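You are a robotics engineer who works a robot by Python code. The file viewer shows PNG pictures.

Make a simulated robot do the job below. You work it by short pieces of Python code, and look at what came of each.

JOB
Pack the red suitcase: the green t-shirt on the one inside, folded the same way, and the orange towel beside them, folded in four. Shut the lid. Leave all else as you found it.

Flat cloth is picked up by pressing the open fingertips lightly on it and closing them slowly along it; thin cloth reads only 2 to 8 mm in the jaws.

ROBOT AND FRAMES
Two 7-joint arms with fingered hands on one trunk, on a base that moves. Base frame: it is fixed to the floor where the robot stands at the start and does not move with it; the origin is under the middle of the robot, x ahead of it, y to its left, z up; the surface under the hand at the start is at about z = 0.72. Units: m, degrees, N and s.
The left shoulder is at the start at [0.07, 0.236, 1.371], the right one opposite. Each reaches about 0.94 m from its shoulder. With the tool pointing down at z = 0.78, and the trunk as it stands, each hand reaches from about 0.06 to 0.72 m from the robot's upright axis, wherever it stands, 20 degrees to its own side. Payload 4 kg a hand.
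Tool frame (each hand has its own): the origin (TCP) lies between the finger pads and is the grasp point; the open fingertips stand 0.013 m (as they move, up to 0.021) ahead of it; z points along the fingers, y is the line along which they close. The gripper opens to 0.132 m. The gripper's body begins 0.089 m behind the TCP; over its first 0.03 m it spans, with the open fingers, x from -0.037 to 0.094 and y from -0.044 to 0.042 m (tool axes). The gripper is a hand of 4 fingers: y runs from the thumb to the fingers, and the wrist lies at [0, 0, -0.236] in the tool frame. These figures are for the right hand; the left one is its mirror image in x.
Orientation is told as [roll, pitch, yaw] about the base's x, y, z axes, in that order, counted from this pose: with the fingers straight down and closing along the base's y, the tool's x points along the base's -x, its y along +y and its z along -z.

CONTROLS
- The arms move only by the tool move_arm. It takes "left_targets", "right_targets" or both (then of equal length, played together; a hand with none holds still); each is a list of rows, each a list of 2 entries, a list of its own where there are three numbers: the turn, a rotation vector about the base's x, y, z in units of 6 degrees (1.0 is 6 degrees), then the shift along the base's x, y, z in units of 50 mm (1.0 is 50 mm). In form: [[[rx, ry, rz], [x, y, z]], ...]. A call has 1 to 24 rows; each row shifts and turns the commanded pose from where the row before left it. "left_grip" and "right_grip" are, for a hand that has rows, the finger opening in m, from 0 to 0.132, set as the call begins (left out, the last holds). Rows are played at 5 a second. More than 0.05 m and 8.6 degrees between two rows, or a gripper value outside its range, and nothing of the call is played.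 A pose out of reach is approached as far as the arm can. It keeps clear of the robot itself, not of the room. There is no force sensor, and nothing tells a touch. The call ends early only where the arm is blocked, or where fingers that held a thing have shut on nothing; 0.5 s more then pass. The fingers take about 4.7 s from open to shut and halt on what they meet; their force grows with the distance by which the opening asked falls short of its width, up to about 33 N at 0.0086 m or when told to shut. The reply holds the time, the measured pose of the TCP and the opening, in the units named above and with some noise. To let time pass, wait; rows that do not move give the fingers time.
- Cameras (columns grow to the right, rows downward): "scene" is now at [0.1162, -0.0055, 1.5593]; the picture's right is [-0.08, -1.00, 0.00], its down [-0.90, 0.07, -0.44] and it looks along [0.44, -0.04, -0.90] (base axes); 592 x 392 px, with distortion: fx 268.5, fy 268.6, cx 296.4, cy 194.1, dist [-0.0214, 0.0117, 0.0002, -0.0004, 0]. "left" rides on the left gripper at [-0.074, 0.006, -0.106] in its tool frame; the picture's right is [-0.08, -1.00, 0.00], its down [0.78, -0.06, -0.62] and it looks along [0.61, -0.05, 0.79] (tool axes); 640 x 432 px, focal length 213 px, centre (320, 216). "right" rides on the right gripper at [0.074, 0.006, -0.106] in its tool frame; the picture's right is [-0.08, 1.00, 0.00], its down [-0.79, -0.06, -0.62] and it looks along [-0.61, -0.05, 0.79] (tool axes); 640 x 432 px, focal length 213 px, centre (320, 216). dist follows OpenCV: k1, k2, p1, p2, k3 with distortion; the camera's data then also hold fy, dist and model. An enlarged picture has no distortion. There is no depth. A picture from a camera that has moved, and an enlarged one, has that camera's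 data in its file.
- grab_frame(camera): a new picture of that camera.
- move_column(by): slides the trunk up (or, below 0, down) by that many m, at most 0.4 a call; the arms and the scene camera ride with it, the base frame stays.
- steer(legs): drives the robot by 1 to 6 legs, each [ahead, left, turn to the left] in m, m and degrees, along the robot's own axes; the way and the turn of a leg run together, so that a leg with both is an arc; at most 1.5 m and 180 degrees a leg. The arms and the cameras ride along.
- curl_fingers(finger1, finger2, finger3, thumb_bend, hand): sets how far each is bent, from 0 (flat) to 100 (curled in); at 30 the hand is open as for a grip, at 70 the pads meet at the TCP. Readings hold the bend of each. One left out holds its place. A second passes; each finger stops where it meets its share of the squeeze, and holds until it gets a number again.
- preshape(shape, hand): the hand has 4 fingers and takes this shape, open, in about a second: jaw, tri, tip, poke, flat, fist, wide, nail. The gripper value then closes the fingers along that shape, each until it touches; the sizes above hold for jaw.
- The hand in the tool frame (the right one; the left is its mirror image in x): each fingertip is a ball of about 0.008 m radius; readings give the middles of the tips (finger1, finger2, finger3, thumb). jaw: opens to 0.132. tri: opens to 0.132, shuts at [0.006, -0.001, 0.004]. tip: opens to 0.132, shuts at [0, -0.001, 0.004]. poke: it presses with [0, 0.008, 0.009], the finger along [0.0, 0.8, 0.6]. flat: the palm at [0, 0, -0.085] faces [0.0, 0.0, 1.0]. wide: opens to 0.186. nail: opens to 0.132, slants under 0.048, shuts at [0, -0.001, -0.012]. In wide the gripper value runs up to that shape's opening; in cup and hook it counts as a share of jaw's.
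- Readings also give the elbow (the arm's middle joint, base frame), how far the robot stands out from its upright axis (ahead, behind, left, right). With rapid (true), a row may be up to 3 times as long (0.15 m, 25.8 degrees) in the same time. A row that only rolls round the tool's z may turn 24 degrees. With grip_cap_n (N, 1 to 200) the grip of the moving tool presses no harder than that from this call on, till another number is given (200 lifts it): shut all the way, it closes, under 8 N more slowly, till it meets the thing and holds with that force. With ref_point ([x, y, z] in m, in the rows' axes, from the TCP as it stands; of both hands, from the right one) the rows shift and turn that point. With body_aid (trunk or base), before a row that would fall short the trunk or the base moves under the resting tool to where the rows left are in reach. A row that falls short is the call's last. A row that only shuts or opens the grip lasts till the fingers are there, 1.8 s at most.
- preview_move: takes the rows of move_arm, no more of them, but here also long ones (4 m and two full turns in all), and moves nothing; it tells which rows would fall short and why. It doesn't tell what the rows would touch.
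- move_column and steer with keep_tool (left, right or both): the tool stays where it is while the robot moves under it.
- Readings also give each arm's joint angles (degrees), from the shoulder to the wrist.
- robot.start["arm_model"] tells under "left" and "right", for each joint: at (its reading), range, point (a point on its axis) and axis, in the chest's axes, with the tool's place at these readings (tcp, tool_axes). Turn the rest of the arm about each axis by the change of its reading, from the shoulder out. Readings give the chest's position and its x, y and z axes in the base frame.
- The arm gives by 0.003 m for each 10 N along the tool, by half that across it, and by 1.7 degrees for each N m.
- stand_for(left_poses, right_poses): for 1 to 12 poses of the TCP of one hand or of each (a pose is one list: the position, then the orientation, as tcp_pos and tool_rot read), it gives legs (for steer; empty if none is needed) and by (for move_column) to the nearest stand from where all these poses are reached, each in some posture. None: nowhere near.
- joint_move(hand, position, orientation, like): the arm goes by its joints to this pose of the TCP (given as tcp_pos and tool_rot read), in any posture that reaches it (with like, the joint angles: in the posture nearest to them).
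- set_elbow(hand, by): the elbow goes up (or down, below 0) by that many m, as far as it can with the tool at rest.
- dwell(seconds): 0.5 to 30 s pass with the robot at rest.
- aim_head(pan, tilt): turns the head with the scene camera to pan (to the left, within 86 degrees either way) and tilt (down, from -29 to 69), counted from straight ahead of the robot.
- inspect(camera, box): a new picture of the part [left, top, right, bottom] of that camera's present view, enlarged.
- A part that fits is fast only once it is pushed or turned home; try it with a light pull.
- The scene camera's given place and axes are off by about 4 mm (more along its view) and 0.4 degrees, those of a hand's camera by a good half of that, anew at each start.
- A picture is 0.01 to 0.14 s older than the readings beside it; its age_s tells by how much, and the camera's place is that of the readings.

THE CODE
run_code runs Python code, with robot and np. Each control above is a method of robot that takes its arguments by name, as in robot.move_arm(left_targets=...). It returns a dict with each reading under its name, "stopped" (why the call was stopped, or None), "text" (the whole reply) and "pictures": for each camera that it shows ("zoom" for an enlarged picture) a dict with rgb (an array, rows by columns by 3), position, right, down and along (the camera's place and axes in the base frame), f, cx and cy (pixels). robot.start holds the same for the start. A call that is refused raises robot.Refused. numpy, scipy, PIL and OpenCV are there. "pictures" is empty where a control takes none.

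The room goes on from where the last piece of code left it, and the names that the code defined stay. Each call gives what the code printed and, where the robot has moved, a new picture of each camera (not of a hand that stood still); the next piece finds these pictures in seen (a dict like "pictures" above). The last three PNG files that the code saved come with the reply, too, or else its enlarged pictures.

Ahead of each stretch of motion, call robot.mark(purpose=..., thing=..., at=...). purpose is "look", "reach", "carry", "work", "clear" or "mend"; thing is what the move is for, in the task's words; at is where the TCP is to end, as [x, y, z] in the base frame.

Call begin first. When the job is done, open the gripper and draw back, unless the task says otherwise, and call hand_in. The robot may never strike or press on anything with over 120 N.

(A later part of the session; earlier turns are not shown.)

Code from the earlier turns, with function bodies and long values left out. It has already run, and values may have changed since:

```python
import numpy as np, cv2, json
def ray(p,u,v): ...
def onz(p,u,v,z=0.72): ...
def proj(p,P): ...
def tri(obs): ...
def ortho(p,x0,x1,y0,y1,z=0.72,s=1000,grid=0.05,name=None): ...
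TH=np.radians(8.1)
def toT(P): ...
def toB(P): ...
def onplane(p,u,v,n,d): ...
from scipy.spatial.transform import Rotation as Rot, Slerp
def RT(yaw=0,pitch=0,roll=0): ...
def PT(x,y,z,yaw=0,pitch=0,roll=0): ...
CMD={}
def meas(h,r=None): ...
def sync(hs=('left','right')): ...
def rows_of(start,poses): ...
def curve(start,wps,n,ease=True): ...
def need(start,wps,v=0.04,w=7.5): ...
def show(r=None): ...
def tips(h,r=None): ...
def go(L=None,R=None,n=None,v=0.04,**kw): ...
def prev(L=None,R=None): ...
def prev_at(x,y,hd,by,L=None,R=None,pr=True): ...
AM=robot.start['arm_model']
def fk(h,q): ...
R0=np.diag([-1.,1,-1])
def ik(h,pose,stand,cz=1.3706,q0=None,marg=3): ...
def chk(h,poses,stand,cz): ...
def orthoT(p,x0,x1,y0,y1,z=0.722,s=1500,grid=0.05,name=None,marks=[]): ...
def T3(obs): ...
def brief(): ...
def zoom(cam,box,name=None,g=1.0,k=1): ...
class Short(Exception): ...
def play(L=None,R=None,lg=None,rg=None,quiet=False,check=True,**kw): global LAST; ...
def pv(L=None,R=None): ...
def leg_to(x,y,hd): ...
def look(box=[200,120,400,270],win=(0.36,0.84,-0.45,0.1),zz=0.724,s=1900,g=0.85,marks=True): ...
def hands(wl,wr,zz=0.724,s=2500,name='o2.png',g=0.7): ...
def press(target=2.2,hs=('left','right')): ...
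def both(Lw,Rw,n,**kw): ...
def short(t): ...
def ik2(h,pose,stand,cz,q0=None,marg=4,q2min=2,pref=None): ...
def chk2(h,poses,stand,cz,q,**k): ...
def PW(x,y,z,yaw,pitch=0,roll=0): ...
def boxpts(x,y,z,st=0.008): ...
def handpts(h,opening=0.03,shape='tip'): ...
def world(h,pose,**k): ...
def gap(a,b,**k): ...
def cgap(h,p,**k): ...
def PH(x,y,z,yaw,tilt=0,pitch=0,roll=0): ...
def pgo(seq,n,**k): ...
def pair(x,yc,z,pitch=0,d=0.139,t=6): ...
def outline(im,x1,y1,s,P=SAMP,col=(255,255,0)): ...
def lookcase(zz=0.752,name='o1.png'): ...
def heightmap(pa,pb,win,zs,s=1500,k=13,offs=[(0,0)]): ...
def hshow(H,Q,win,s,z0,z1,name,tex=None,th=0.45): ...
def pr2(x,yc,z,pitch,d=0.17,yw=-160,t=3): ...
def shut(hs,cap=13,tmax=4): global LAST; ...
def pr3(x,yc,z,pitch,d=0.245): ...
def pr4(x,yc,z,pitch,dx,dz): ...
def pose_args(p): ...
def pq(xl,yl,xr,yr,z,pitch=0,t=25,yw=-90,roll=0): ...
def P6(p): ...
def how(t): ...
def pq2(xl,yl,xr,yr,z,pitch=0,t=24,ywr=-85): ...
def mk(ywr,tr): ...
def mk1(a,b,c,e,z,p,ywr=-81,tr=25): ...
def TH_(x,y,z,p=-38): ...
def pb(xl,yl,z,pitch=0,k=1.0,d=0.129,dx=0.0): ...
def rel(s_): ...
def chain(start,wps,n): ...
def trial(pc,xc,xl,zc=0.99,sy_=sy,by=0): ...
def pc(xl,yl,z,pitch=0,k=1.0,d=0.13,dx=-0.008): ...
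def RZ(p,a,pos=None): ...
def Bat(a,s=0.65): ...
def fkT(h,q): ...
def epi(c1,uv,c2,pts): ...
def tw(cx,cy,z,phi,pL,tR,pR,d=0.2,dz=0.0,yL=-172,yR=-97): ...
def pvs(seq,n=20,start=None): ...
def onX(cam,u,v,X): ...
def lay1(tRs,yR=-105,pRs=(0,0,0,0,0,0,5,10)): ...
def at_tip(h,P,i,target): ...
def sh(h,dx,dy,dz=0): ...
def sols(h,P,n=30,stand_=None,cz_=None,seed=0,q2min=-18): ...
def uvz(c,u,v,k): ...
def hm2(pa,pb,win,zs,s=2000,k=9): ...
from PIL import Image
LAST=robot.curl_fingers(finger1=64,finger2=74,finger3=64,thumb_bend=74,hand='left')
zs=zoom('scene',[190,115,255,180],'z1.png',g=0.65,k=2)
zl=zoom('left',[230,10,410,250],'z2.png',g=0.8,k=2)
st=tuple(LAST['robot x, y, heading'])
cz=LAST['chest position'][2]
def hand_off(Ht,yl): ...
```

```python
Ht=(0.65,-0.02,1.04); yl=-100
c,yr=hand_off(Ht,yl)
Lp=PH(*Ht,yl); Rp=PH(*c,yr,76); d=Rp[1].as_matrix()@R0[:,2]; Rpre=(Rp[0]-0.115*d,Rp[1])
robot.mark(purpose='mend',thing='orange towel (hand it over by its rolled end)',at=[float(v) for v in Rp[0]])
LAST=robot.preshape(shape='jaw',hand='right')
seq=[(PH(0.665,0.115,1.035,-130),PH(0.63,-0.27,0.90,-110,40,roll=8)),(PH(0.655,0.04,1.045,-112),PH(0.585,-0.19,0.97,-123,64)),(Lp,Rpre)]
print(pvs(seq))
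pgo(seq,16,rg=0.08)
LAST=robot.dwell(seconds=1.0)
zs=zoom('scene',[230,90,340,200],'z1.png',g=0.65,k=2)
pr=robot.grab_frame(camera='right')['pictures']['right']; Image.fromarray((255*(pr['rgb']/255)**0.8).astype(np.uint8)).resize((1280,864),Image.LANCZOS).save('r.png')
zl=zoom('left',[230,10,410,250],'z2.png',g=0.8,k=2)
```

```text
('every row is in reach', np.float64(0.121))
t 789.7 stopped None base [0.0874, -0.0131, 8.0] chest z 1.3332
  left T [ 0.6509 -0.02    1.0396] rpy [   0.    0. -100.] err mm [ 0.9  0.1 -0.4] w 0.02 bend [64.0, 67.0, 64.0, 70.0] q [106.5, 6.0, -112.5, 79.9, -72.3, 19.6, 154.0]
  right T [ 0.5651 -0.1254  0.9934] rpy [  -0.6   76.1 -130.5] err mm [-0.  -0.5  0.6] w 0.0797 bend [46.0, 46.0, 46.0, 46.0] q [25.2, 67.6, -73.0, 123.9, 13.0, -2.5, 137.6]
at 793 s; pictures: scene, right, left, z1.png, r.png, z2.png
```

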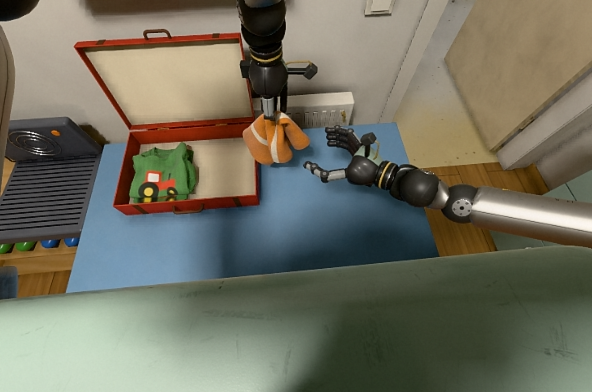

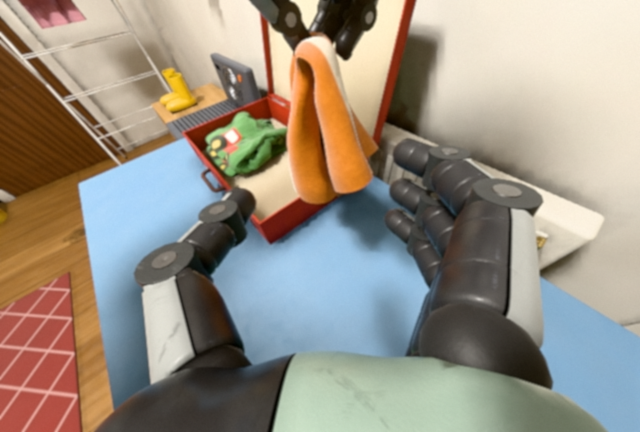

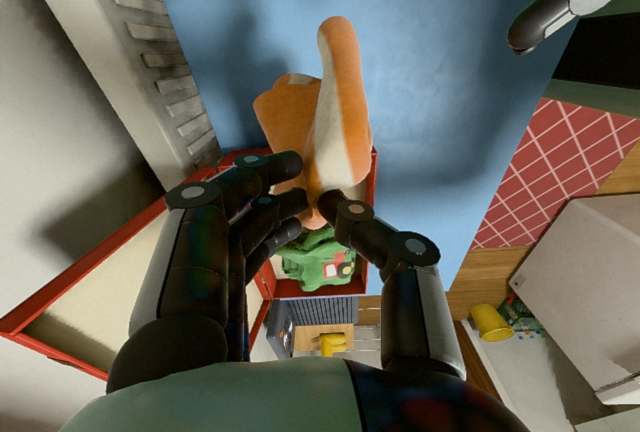

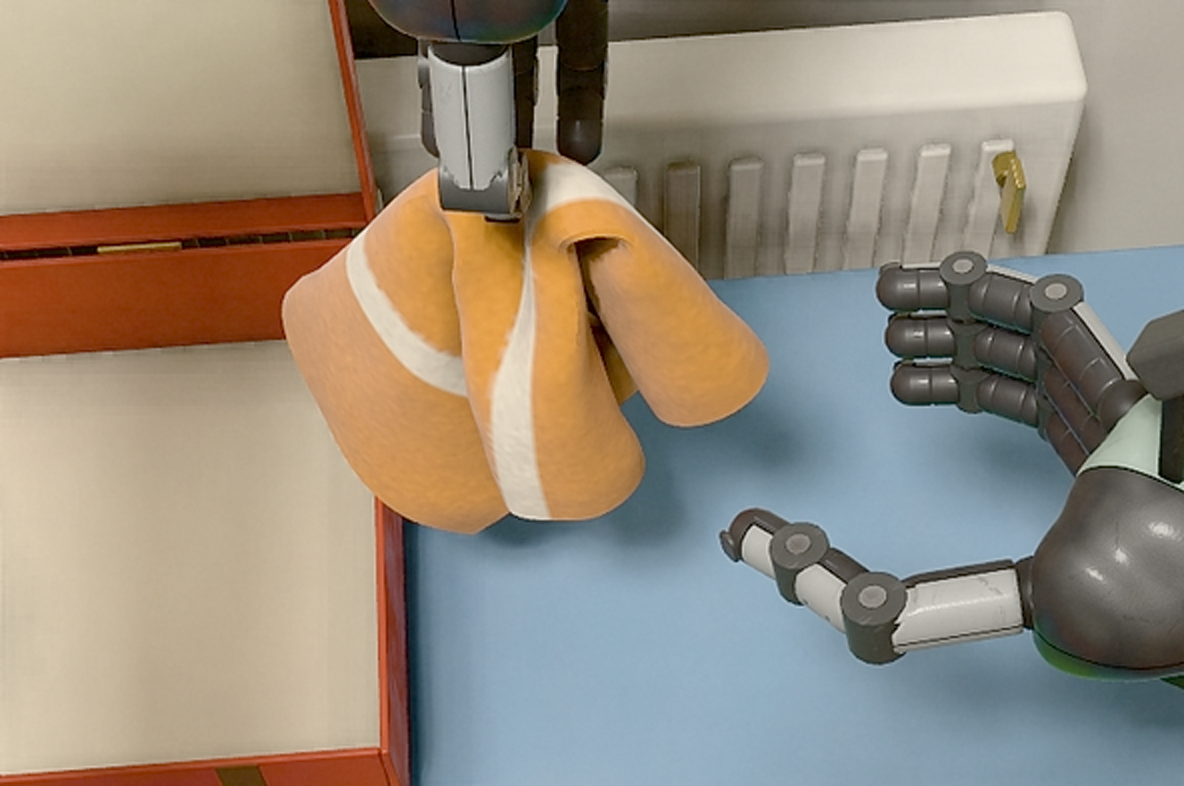

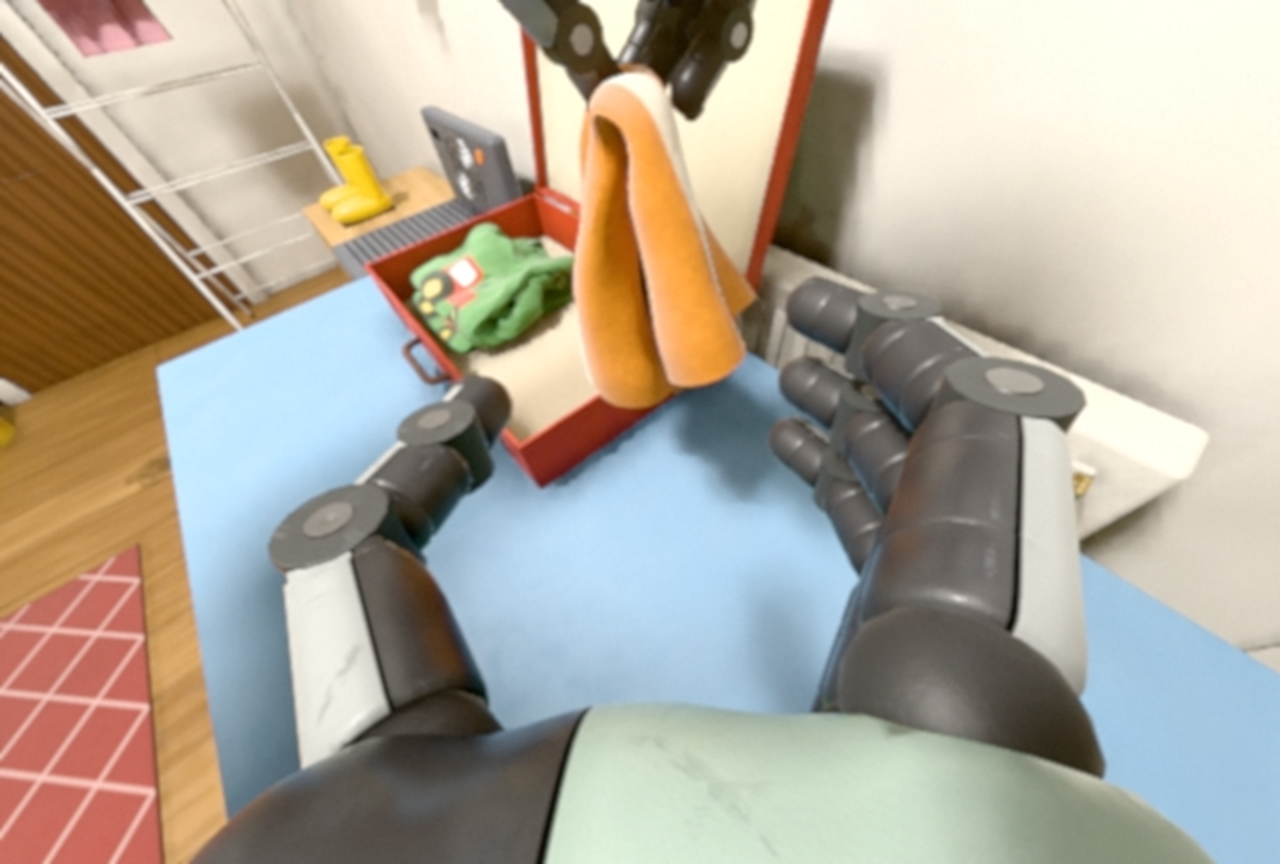

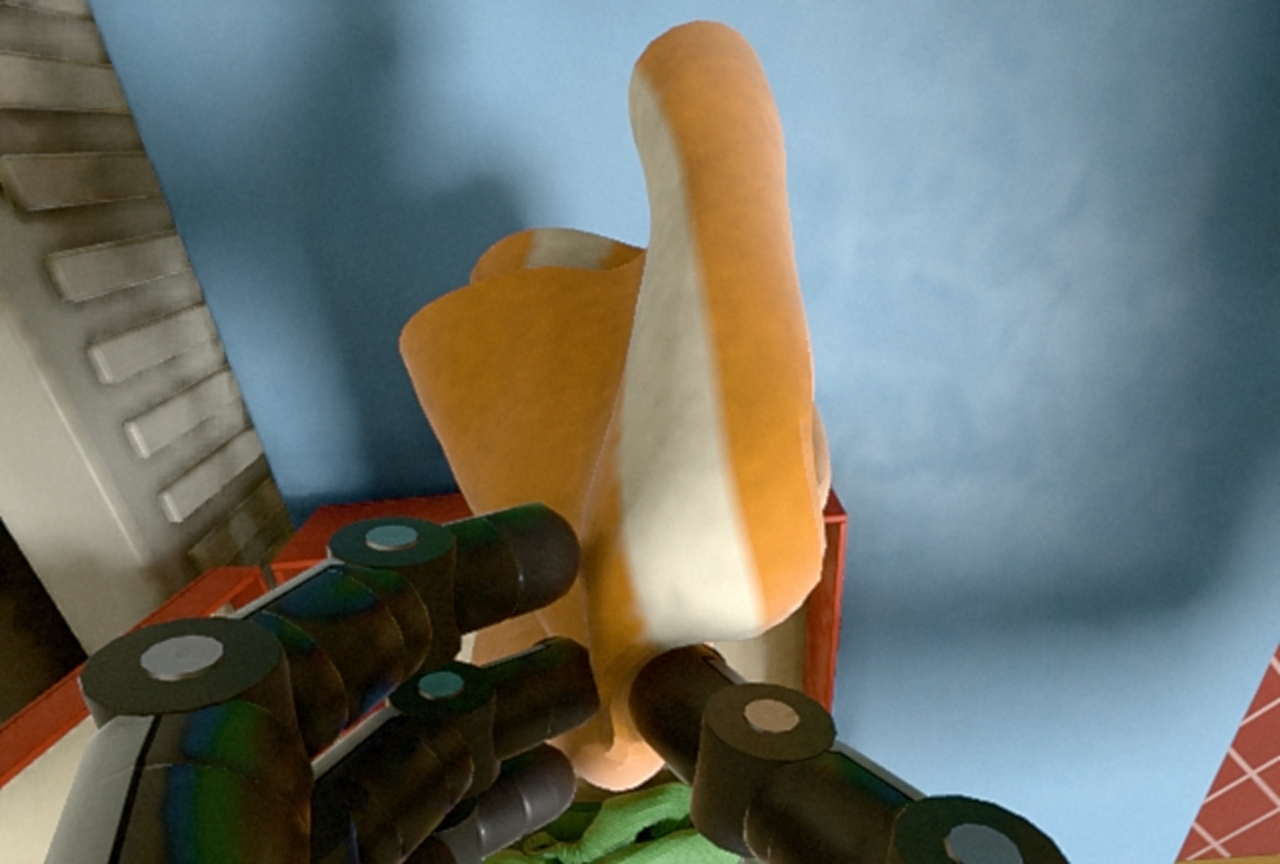

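```python
zr=zoom('right',[240,20,420,220],'z3.png',g=0.9,k=2)
# epipolar help: draw rays of chosen scene pixels into the right zoom
def epi(src,uvs,dst,name,k=2,z0=0.80,z1=1.06,g=0.9):
    im=cv2.resize((255*(dst['rgb']/255)**g).astype(np.uint8),None,fx=k,fy=k,interpolation=cv2.INTER_CUBIC)
    cols=[(255,0,255),(0,255,255),(255,255,0),(0,255,0),(0,0,255),(255,0,0)]
    for i,(u,v) in enumerate(uvs):
        zs_=np.arange(z0,z1,0.01); P=np.array([onz(src,u/k,v/k,z) for z in zs_]); q=proj(dst,P)*k
        for z,a in zip(zs_,q):
            cv2.circle(im,(int(a[0]),int(a[1])),2,cols[i%6],-1)
            if int(round(z*100))%4==0: cv2.putText(im,'%d'%round(z*100),(int(a[0])+4,int(a[1])),0,0.4,cols[i%6],1)
    Image.fromarray(im).save(name)
epi(zs,[(735,412),(610,512),(590,240),(520,517)],zr,'z3.png')
```

```text
at 793 s; pictures: z3.png
```

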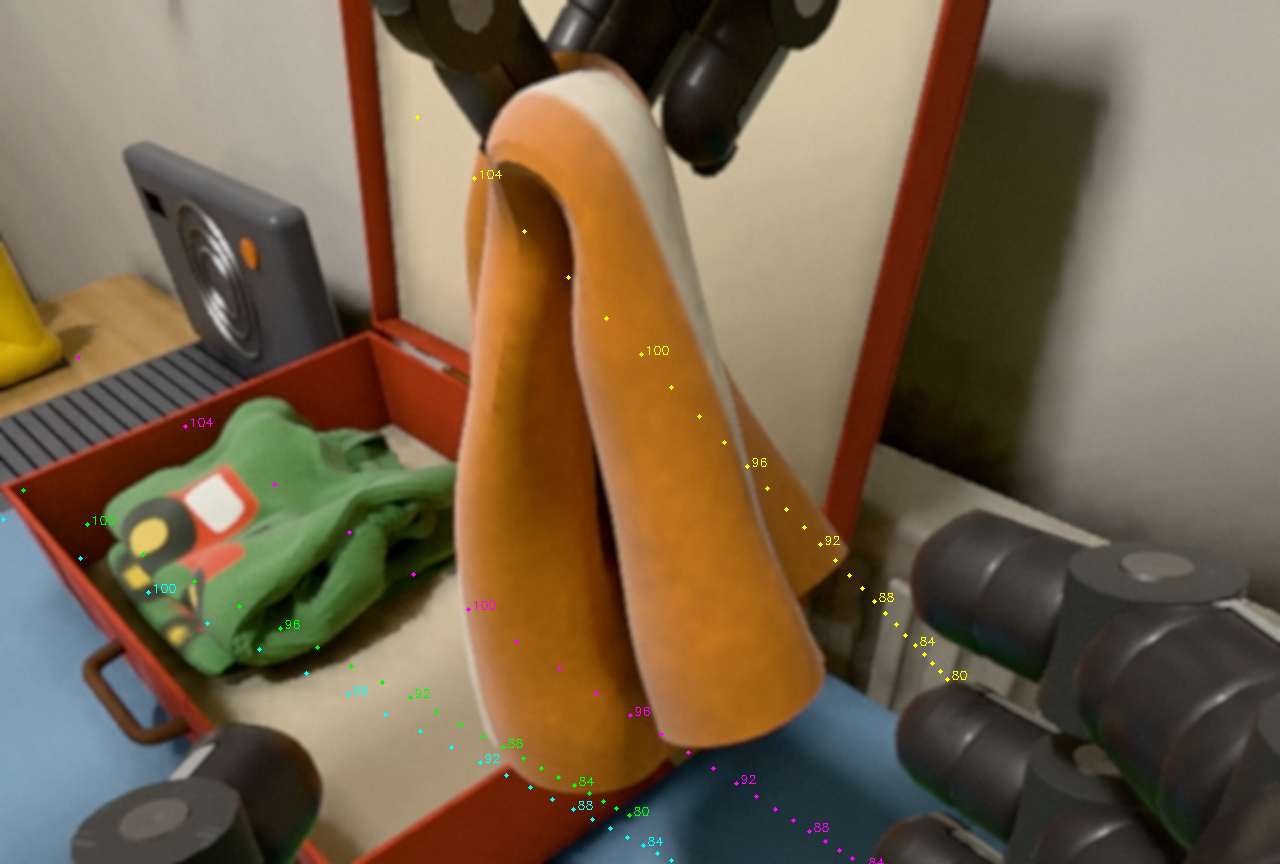

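```python
A=T3([(zs,738/2,410/2),(zr,730/2,742/2),(zl,705/2,22/2)]); print('A',A)
A2=T3([(zs,738/2,410/2),(zr,730/2,742/2)]); print('A',A2)
B=T3([(zs,615/2,508/2),(zr,590/2,793/2)]); print('B',B)
Bs=T3([(zs,548/2,519/2),(zr,500/2,750/2)]); print('Bstripe',Bs)
C=T3([(zs,590/2,237/2),(zr,515/2,160/2)]); print('C',C)
print(np.linalg.norm(A[0]-C[0]),np.linalg.norm(B[0]-C[0]))
print(tips('left').round(3)); print(tips('right').round(3))
```

```text
A (array([ 0.625 , -0.1   ,  0.9364]), array([0.008 , 0.0052, 0.0114]))
A (array([ 0.6241, -0.0938,  0.9346]), array([0.0033, 0.0033]))
B (array([ 0.6182, -0.0453,  0.8824]), array([0.0029, 0.0029]))
Bstripe (array([ 0.6072, -0.019 ,  0.8919]), array([0.0011, 0.0011]))
C (array([ 0.6202, -0.0431,  1.0394]), array([0.0028, 0.0028]))
0.11774524101513456 0.1570250353101774
[[ 0.663 -0.045  1.035]
 [ 0.662 -0.022  1.035]
 [ 0.672 -0.     1.035]
 [ 0.642 -0.018  1.037]]
[[ 0.607 -0.148  1.014]
 [ 0.605 -0.153  0.992]
 [ 0.601 -0.157  0.969]
 [ 0.528 -0.092  0.992]]
at 793 s; pictures: none, as the robot has not moved
```

```python
epi(zl,[(655,150),(665,250),(668,350),(675,450),(690,560)],zr,'z3.png',z0=0.92,z1=1.05)
epi(zs,[(520,500),(512,420),(518,350),(528,290)],zr,'z2.png',z0=0.86,z1=1.05)
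```

```text
at 793 s; pictures: z3.png, z2.png
```

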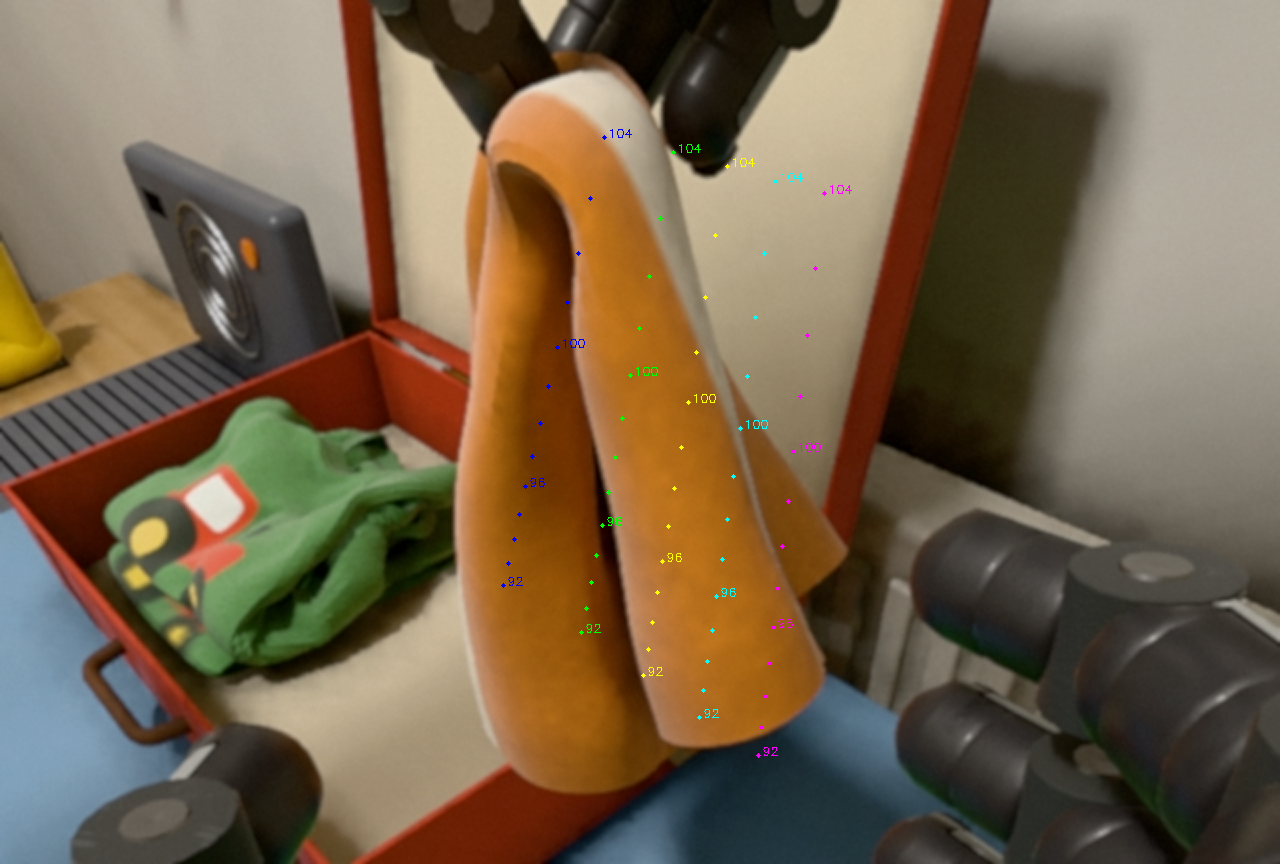

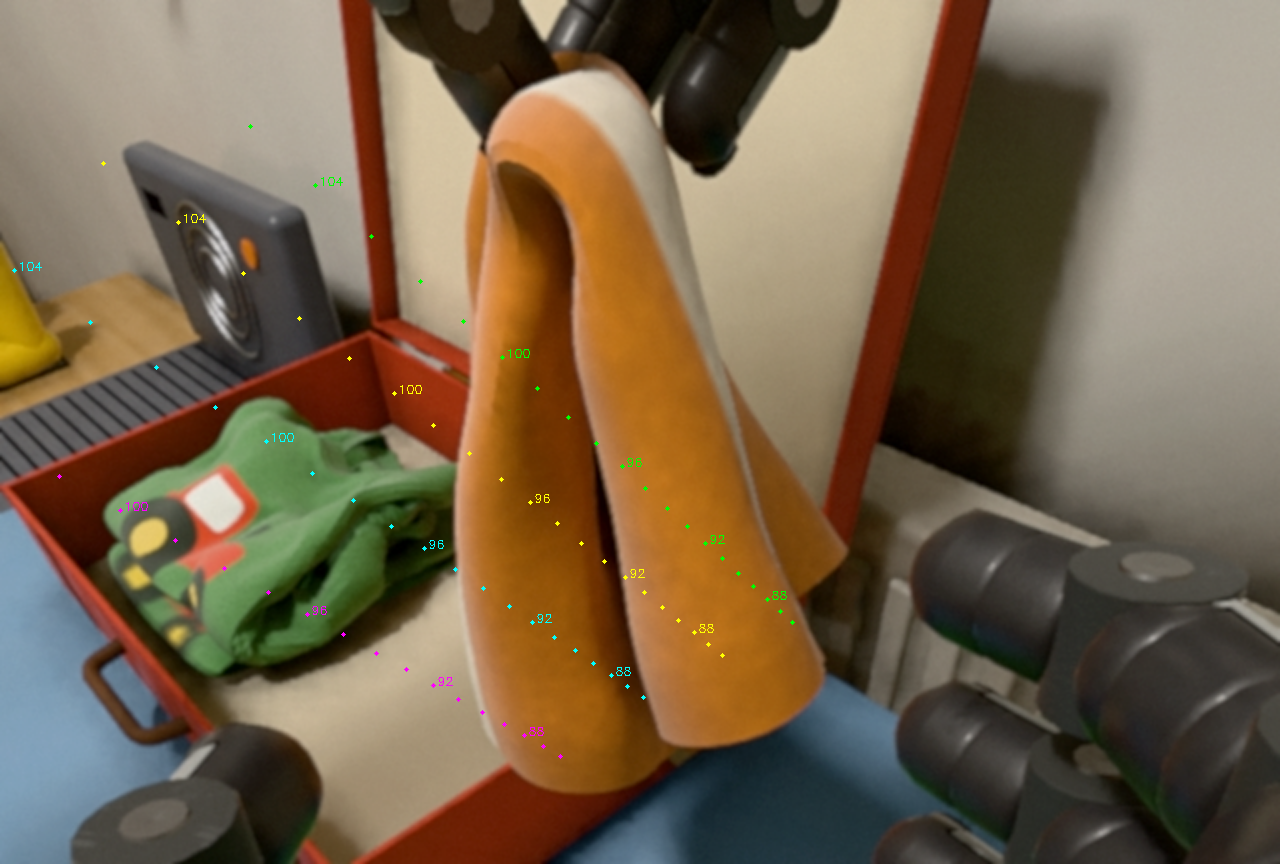

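```python
for uv,z in (((655,150),0.975),((665,250),0.995),((668,350),1.015),((640,85),0.945)): print('A',toT(onz(zl,uv[0]/2,uv[1]/2,z)).round(3))
for uv,z in (((520,500),0.895),((512,420),0.943),((518,350),0.973),((528,290),1.0)): print('B',toT(onz(zs,uv[0]/2,uv[1]/2,z)).round(3))
for uv,z in (((700,150),0.97),((720,250),0.99),((745,350),1.005)): print('Acrest',toT(onz(zl,uv[0]/2,uv[1]/2,z)).round(3))
print(T3([(zs,766/2,368/2),(zr,822/2,665/2)]))
```

```text
A [ 0.641 -0.092  0.975]
A [ 0.641 -0.079  0.995]
A [ 0.642 -0.068  1.015]
A [ 0.643 -0.102  0.945]
B [ 0.613 -0.009  0.895]
B [ 0.617 -0.01   0.943]
B [ 0.625 -0.015  0.973]
B [ 0.629 -0.02   1.   ]
Acrest [ 0.633 -0.091  0.97 ]
Acrest [ 0.631 -0.078  0.99 ]
Acrest [ 0.629 -0.065  1.005]
(array([ 0.6326, -0.1057,  0.9554]), array([0.0079, 0.0079]))
at 793 s; pictures: none, as the robot has not moved
```

```python
def PV(pos,zv,yv):
    "pose from approach and closing directions (T frame)"
    z=np.array(zv,float); z/=np.linalg.norm(z); y=np.array(yv,float); y-=y@z*z; y/=np.linalg.norm(y); x=np.cross(y,z)
    M=Rot.from_euler('z',TH).as_matrix()@np.c_[x,y,z]
    return (toB(pos),Rot.from_matrix(M@R0.T))
Rc=PV((0.631,-0.044,0.968),(0.80,0.57,-0.19),(0.57,-0.80,0.17))
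Rm=PV((0.615,-0.085,0.975),(0.74,0.64,-0.21),(0.64,-0.74,0.1))
print(pv(None,[Rm,Rc]),gap(CMD['left'],Rc,opening=0.1,shape='jaw'))
for P in (Rm,Rc):
    M=Rot.from_euler('z',-TH).as_matrix()@P[1].as_matrix()@R0
    print([ (toT(P[0])+M@np.array(t)).round(3) for t in ([0.023,0.063,0.005],[0,0.063,0.005],[-0.023,0.063,0.005],[0,-0.063,0.005])])
```

```text
every row is in reach 0.03879187963378753
[array([ 0.663, -0.123,  1.002]), array([ 0.661, -0.128,  0.98 ]), array([ 0.659, -0.133,  0.958]), array([ 0.577, -0.035,  0.968])]
[array([ 0.674, -0.085,  1.   ]), array([ 0.673, -0.091,  0.977]), array([ 0.671, -0.096,  0.955]), array([0.597, 0.008, 0.957])]
at 793 s; pictures: scene
```

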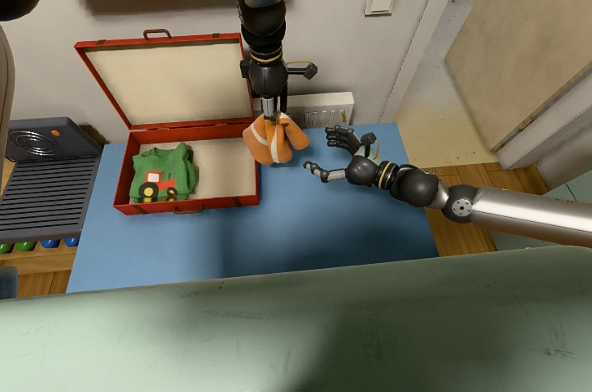

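```python
go(None,[Rm,Rc],n=8,rg=0.095)
def three(tag='',bs=[235,95,335,185],br=[200,20,480,300],bl=[210,0,430,250]):
    global zs,zr,zl
    zs=zoom('scene',bs,'z1.png',g=0.65,k=2)
    zr=zoom('right',br,'z2.png',g=0.9,k=2)
    zl=zoom('left',bl,'z3.png',g=0.8,k=2)
three(); print(tips('right').round(3))
```

```text
t 794.7 stopped None base [0.0874, -0.0131, 8.0] chest z 1.3341
  left T [ 0.6506 -0.0192  1.0399] rpy [   0.     0.2 -100.2] err mm [ 0.5  0.9 -0.1] w 0.02 bend [64.0, 67.0, 64.0, 70.0] q [106.5, 5.8, -112.6, 79.8, -72.4, 19.5, 153.9]
  right T [ 0.6307 -0.044   0.9681] rpy [  40.6   75.4 -103.1] err mm [-0.3 -0.   0.1] w 0.0914 bend [41.0, 42.0, 41.0, 43.0] q [24.1, 43.6, -74.9, 113.5, 27.2, -19.3, 116.8]
[[ 0.669 -0.079  0.998]
 [ 0.667 -0.085  0.977]
 [ 0.666 -0.09   0.955]
 [ 0.6    0.002  0.958]]
at 795 s; pictures: scene, right, z1.png, z2.png, z3.png
```

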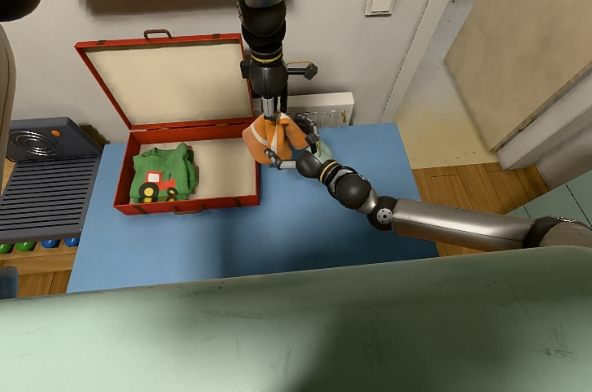

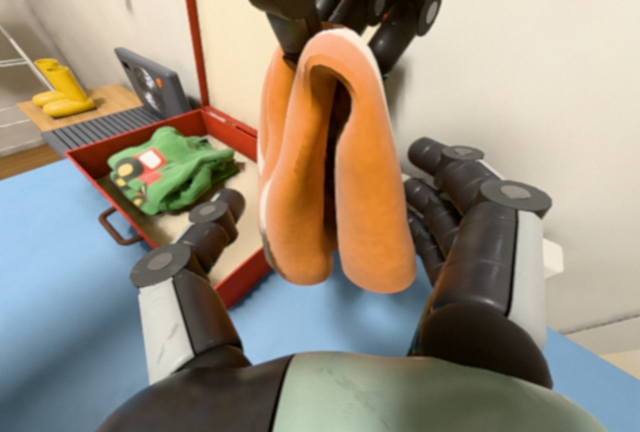

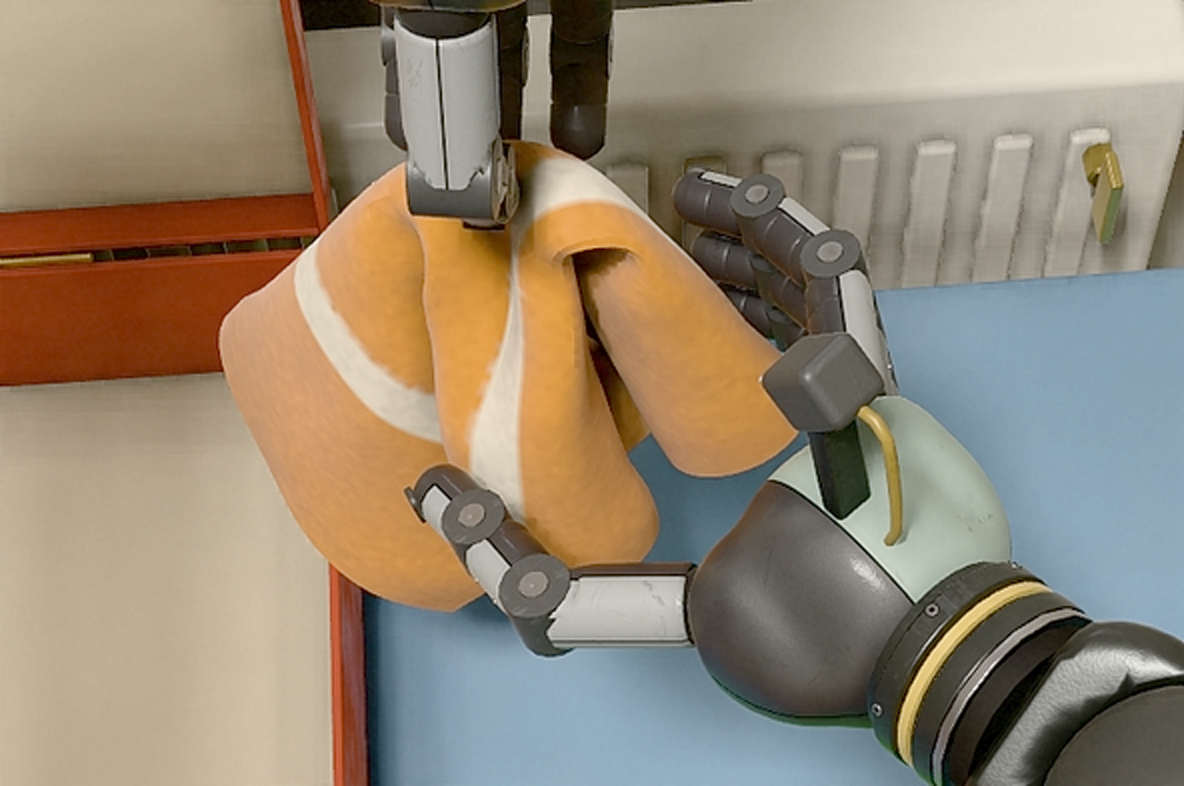

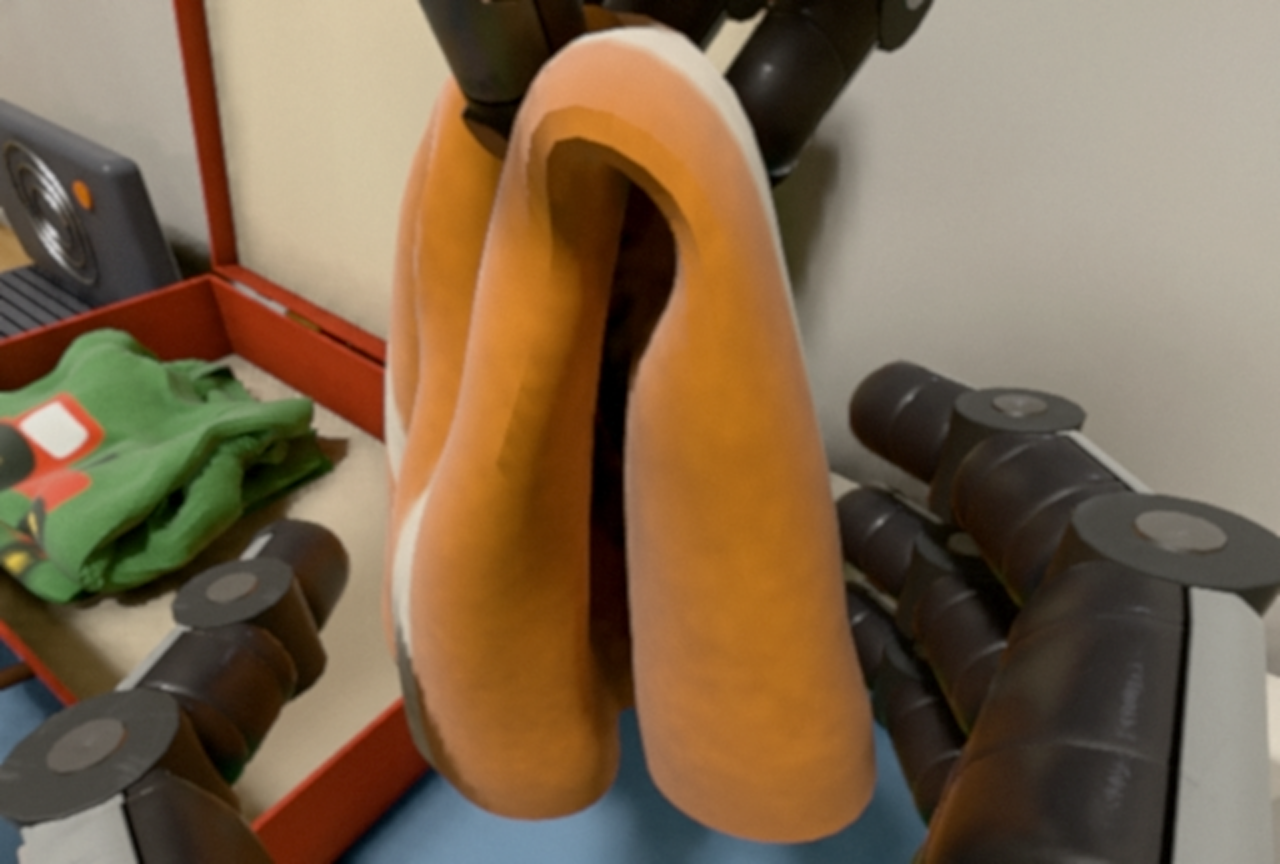

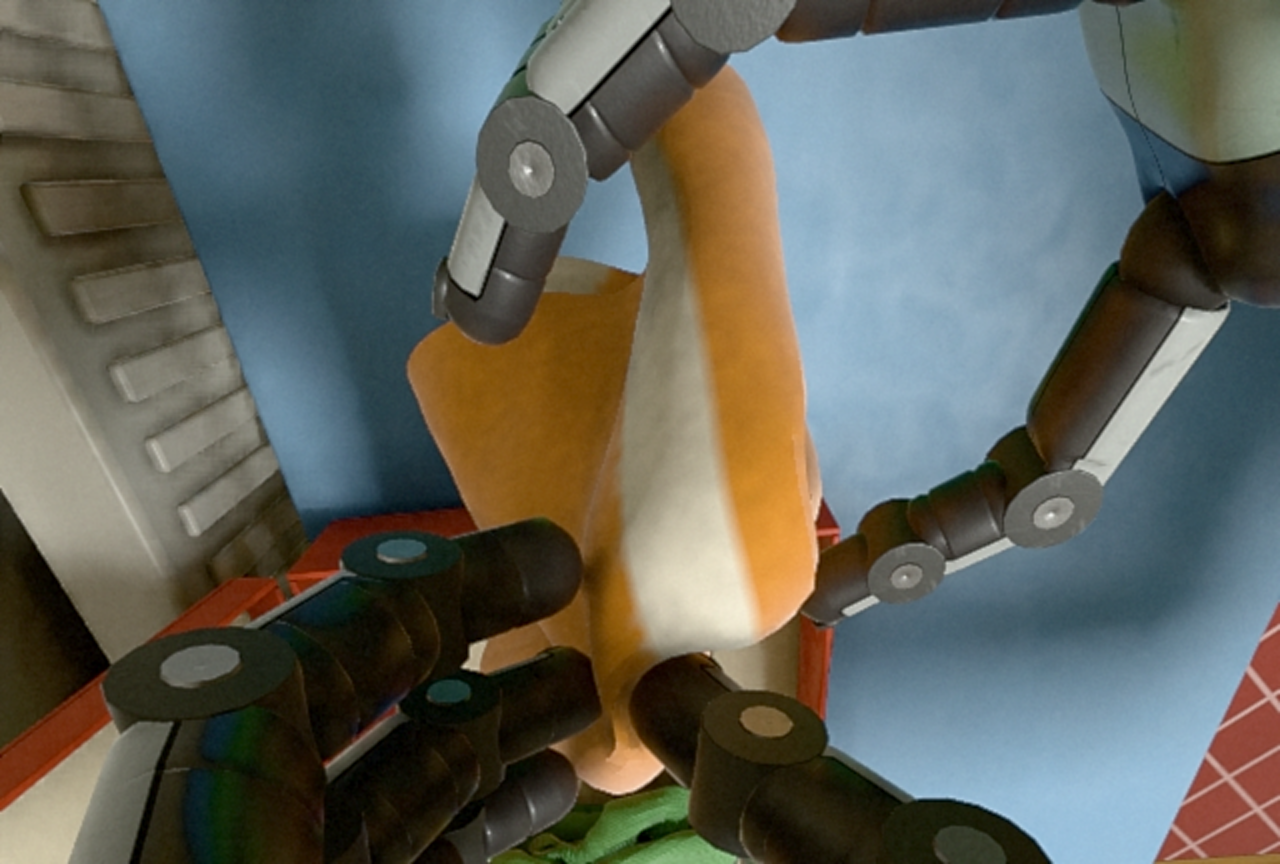

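```python
Rc2=PV((0.629,-0.046,0.968),(0.80,0.57,-0.19),(0.57,-0.80,0.17))
play(None,[Rc2]*6,rg=0.04,grip_cap_n=14,quiet=True); LAST=robot.dwell(seconds=0.5); brief()
three(); print(tips('right').round(3))
```

```text
797.1  | l cmd z 1.0400 dz -0.1 tipz [5.  4.5 5.2 3.1] tipy [17.5 12.4 18.  -8.1] w 0.0200 | r cmd z 0.9680 dz 0.8 tipz [4.5 4.1 4.9 2.2] tipy [ 16.3  16.4  15.8 -24. ] w 0.0256
[[ 0.644 -0.051  0.993]
 [ 0.642 -0.057  0.97 ]
 [ 0.641 -0.062  0.948]
 [ 0.616 -0.026  0.965]]
at 798 s; pictures: scene, right, z1.png, z2.png, z3.png
```

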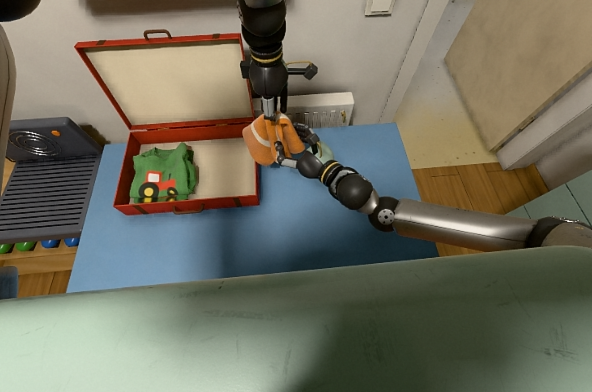

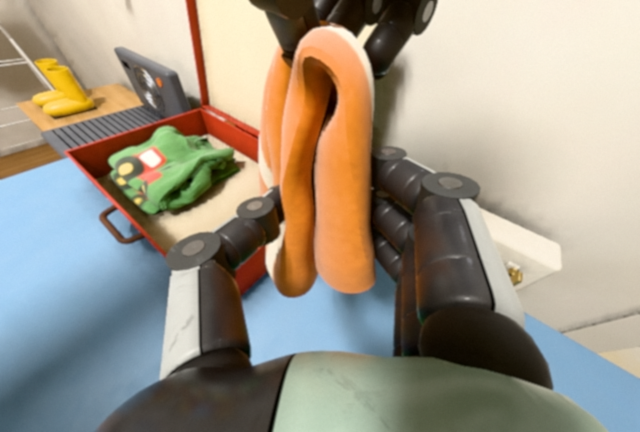

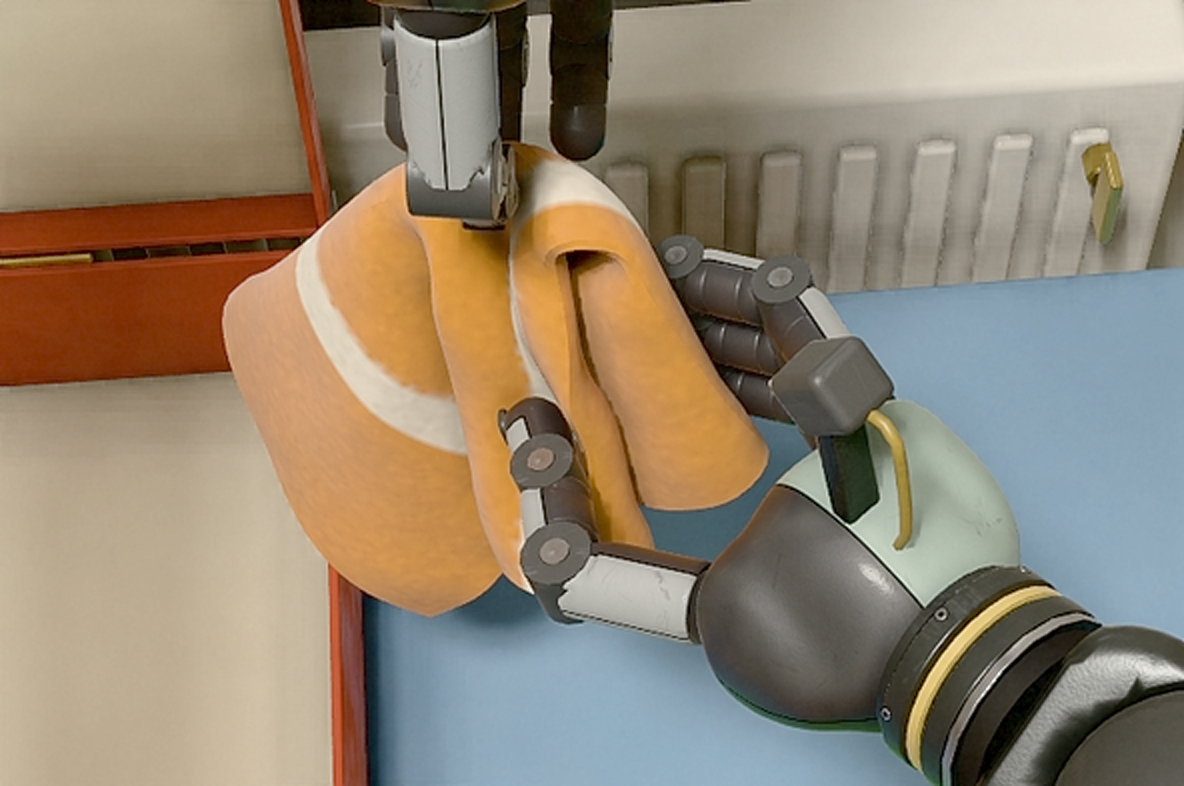

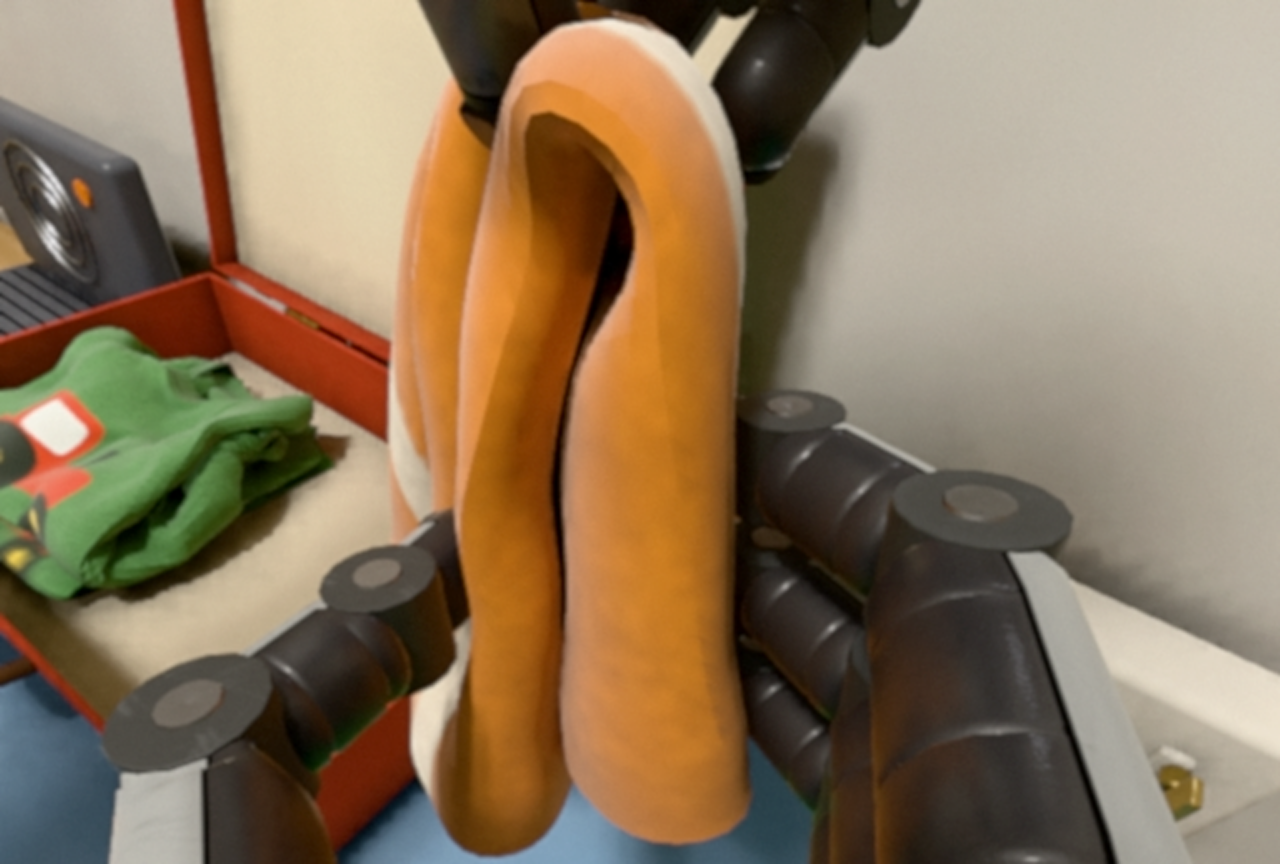

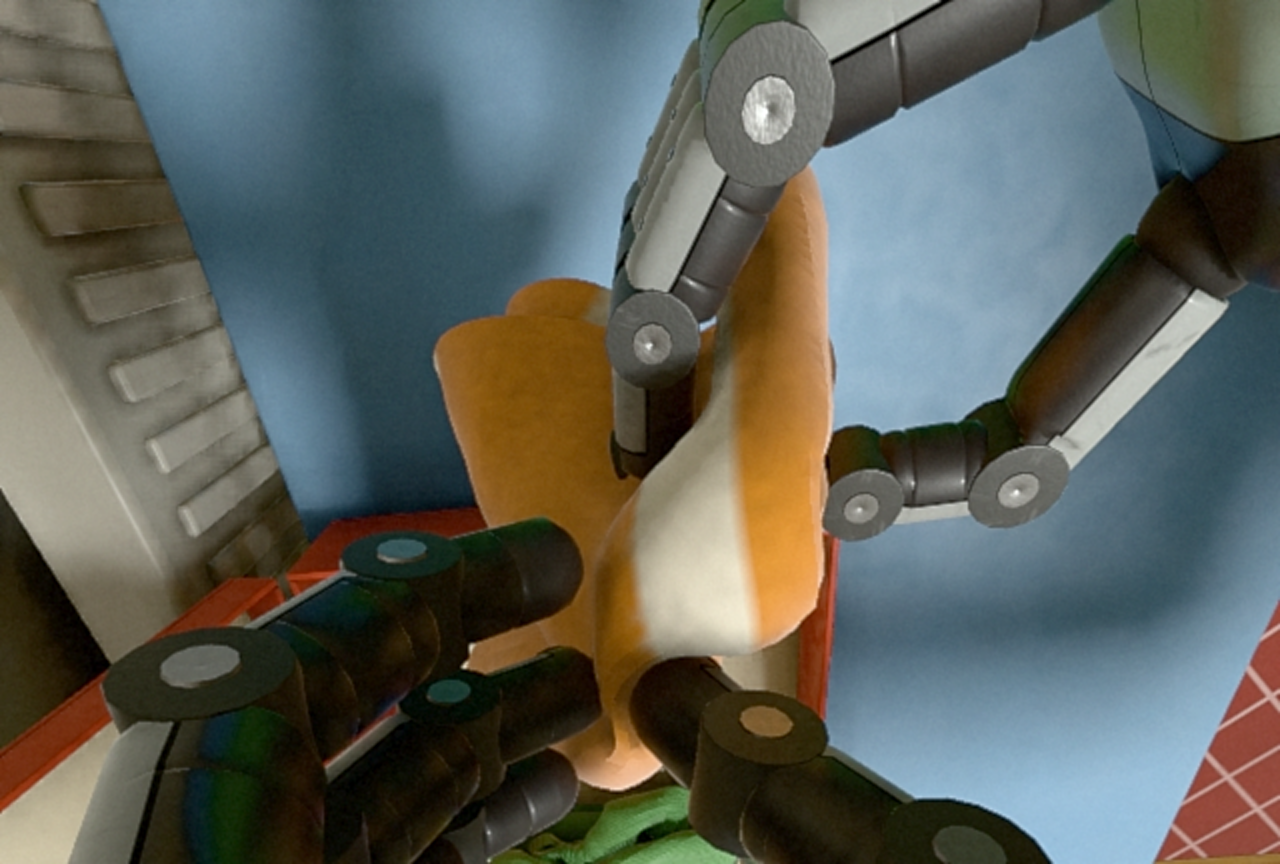

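```python
print(LAST['right_bend'],LAST['right_fingertips'])
QT=Rot.from_euler('z',TH)
def axesT(P): return (Rot.from_euler('z',-TH).as_matrix()@P[1].as_matrix()@R0).T
x,y,z=axesT(CMD['right'])
yn=y*0.041-np.array([0.0066,0.003,-0.0287]); print(np.linalg.norm(yn)); yn/=np.linalg.norm(yn)
ax=np.cross(y,yn); ang=np.arcsin(np.linalg.norm(ax)); Qs=Rot.from_rotvec(ax/np.linalg.norm(ax)*ang); print(np.degrees(ang))
f2=tips('right')[1]
zn=Qs.apply(z); Ps=PV((0,0,0),zn,yn); M=axesT(Ps).T
Ps=(toB(f2+np.array([0,0,0.003])-M@np.array([0,0.021,0.005])),Ps[1])
print(toT(Ps[0]),zn,pv(None,[Ps]),gap(CMD['left'],Ps,opening=0.06,shape='jaw'))
```

```text
[65.0, 65.0, 65.0, 60.0] [[0.0231, 0.0163, 0.0045], [-0.0004, 0.0164, 0.0041], [-0.0231, 0.0158, 0.0049], [0.0003, -0.024, 0.0022]]
0.05304385486619438
33.706263958463865
[ 0.6302 -0.0449  0.9597] [ 0.9194  0.3845 -0.0833] every row is in reach 0.03561064006710089
at 798 s; pictures: scene
```

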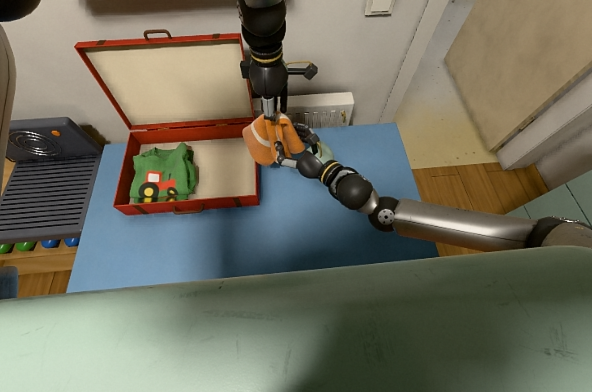

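```python
LAST=robot.curl_fingers(finger1=50,finger2=63,finger3=62,thumb_bend=57,hand='right'); brief()
go(None,[Ps],n=7); brief()
three(); print(tips('right').round(3))
```

```text
799.2  | l cmd z 1.0400 dz -0.1 tipz [5.  4.5 5.2 3.1] tipy [17.5 12.4 18.  -8.1] w 0.0200 | r cmd z 0.9680 dz 0.8 tipz [6.3 4.2 5.2 3.9] tipy [ 33.9  17.9  20.4 -32. ] w 0.0553
t 801.0 stopped None base [0.0874, -0.0131, 8.0] chest z 1.3345
  left T [ 0.6508 -0.0191  1.0399] rpy [  -0.1    0.2 -100.2] err mm [ 0.7  1.  -0.1] w 0.02 bend [64.0, 67.0, 64.0, 70.0] q [106.4, 5.7, -112.6, 79.8, -72.4, 19.5, 153.9]
  right T [ 0.6296 -0.0446  0.9607] rpy [ 82.8  47.6 -72.9] err mm [-0.7  0.3  1. ] w 0.0616 bend [50.0, 63.0, 62.0, 57.0] q [20.4, 33.8, -80.8, 107.7, 50.9, -18.2, 73.0]
801.0  | l cmd z 1.0400 dz -0.1 tipz [5.  4.5 5.2 3.1] tipy [17.5 12.4 18.  -8.1] w 0.0200 | r cmd z 0.9597 dz 1.0 tipz [4.8 4.2 5.2 3.9] tipy [ 40.2  17.9  20.4 -32. ] w 0.0616
[[ 0.643 -0.054  1.005]
 [ 0.639 -0.055  0.972]
 [ 0.646 -0.071  0.957]
 [ 0.622 -0.021  0.94 ]]
at 801 s; pictures: scene, right, z1.png, z2.png, z3.png
```

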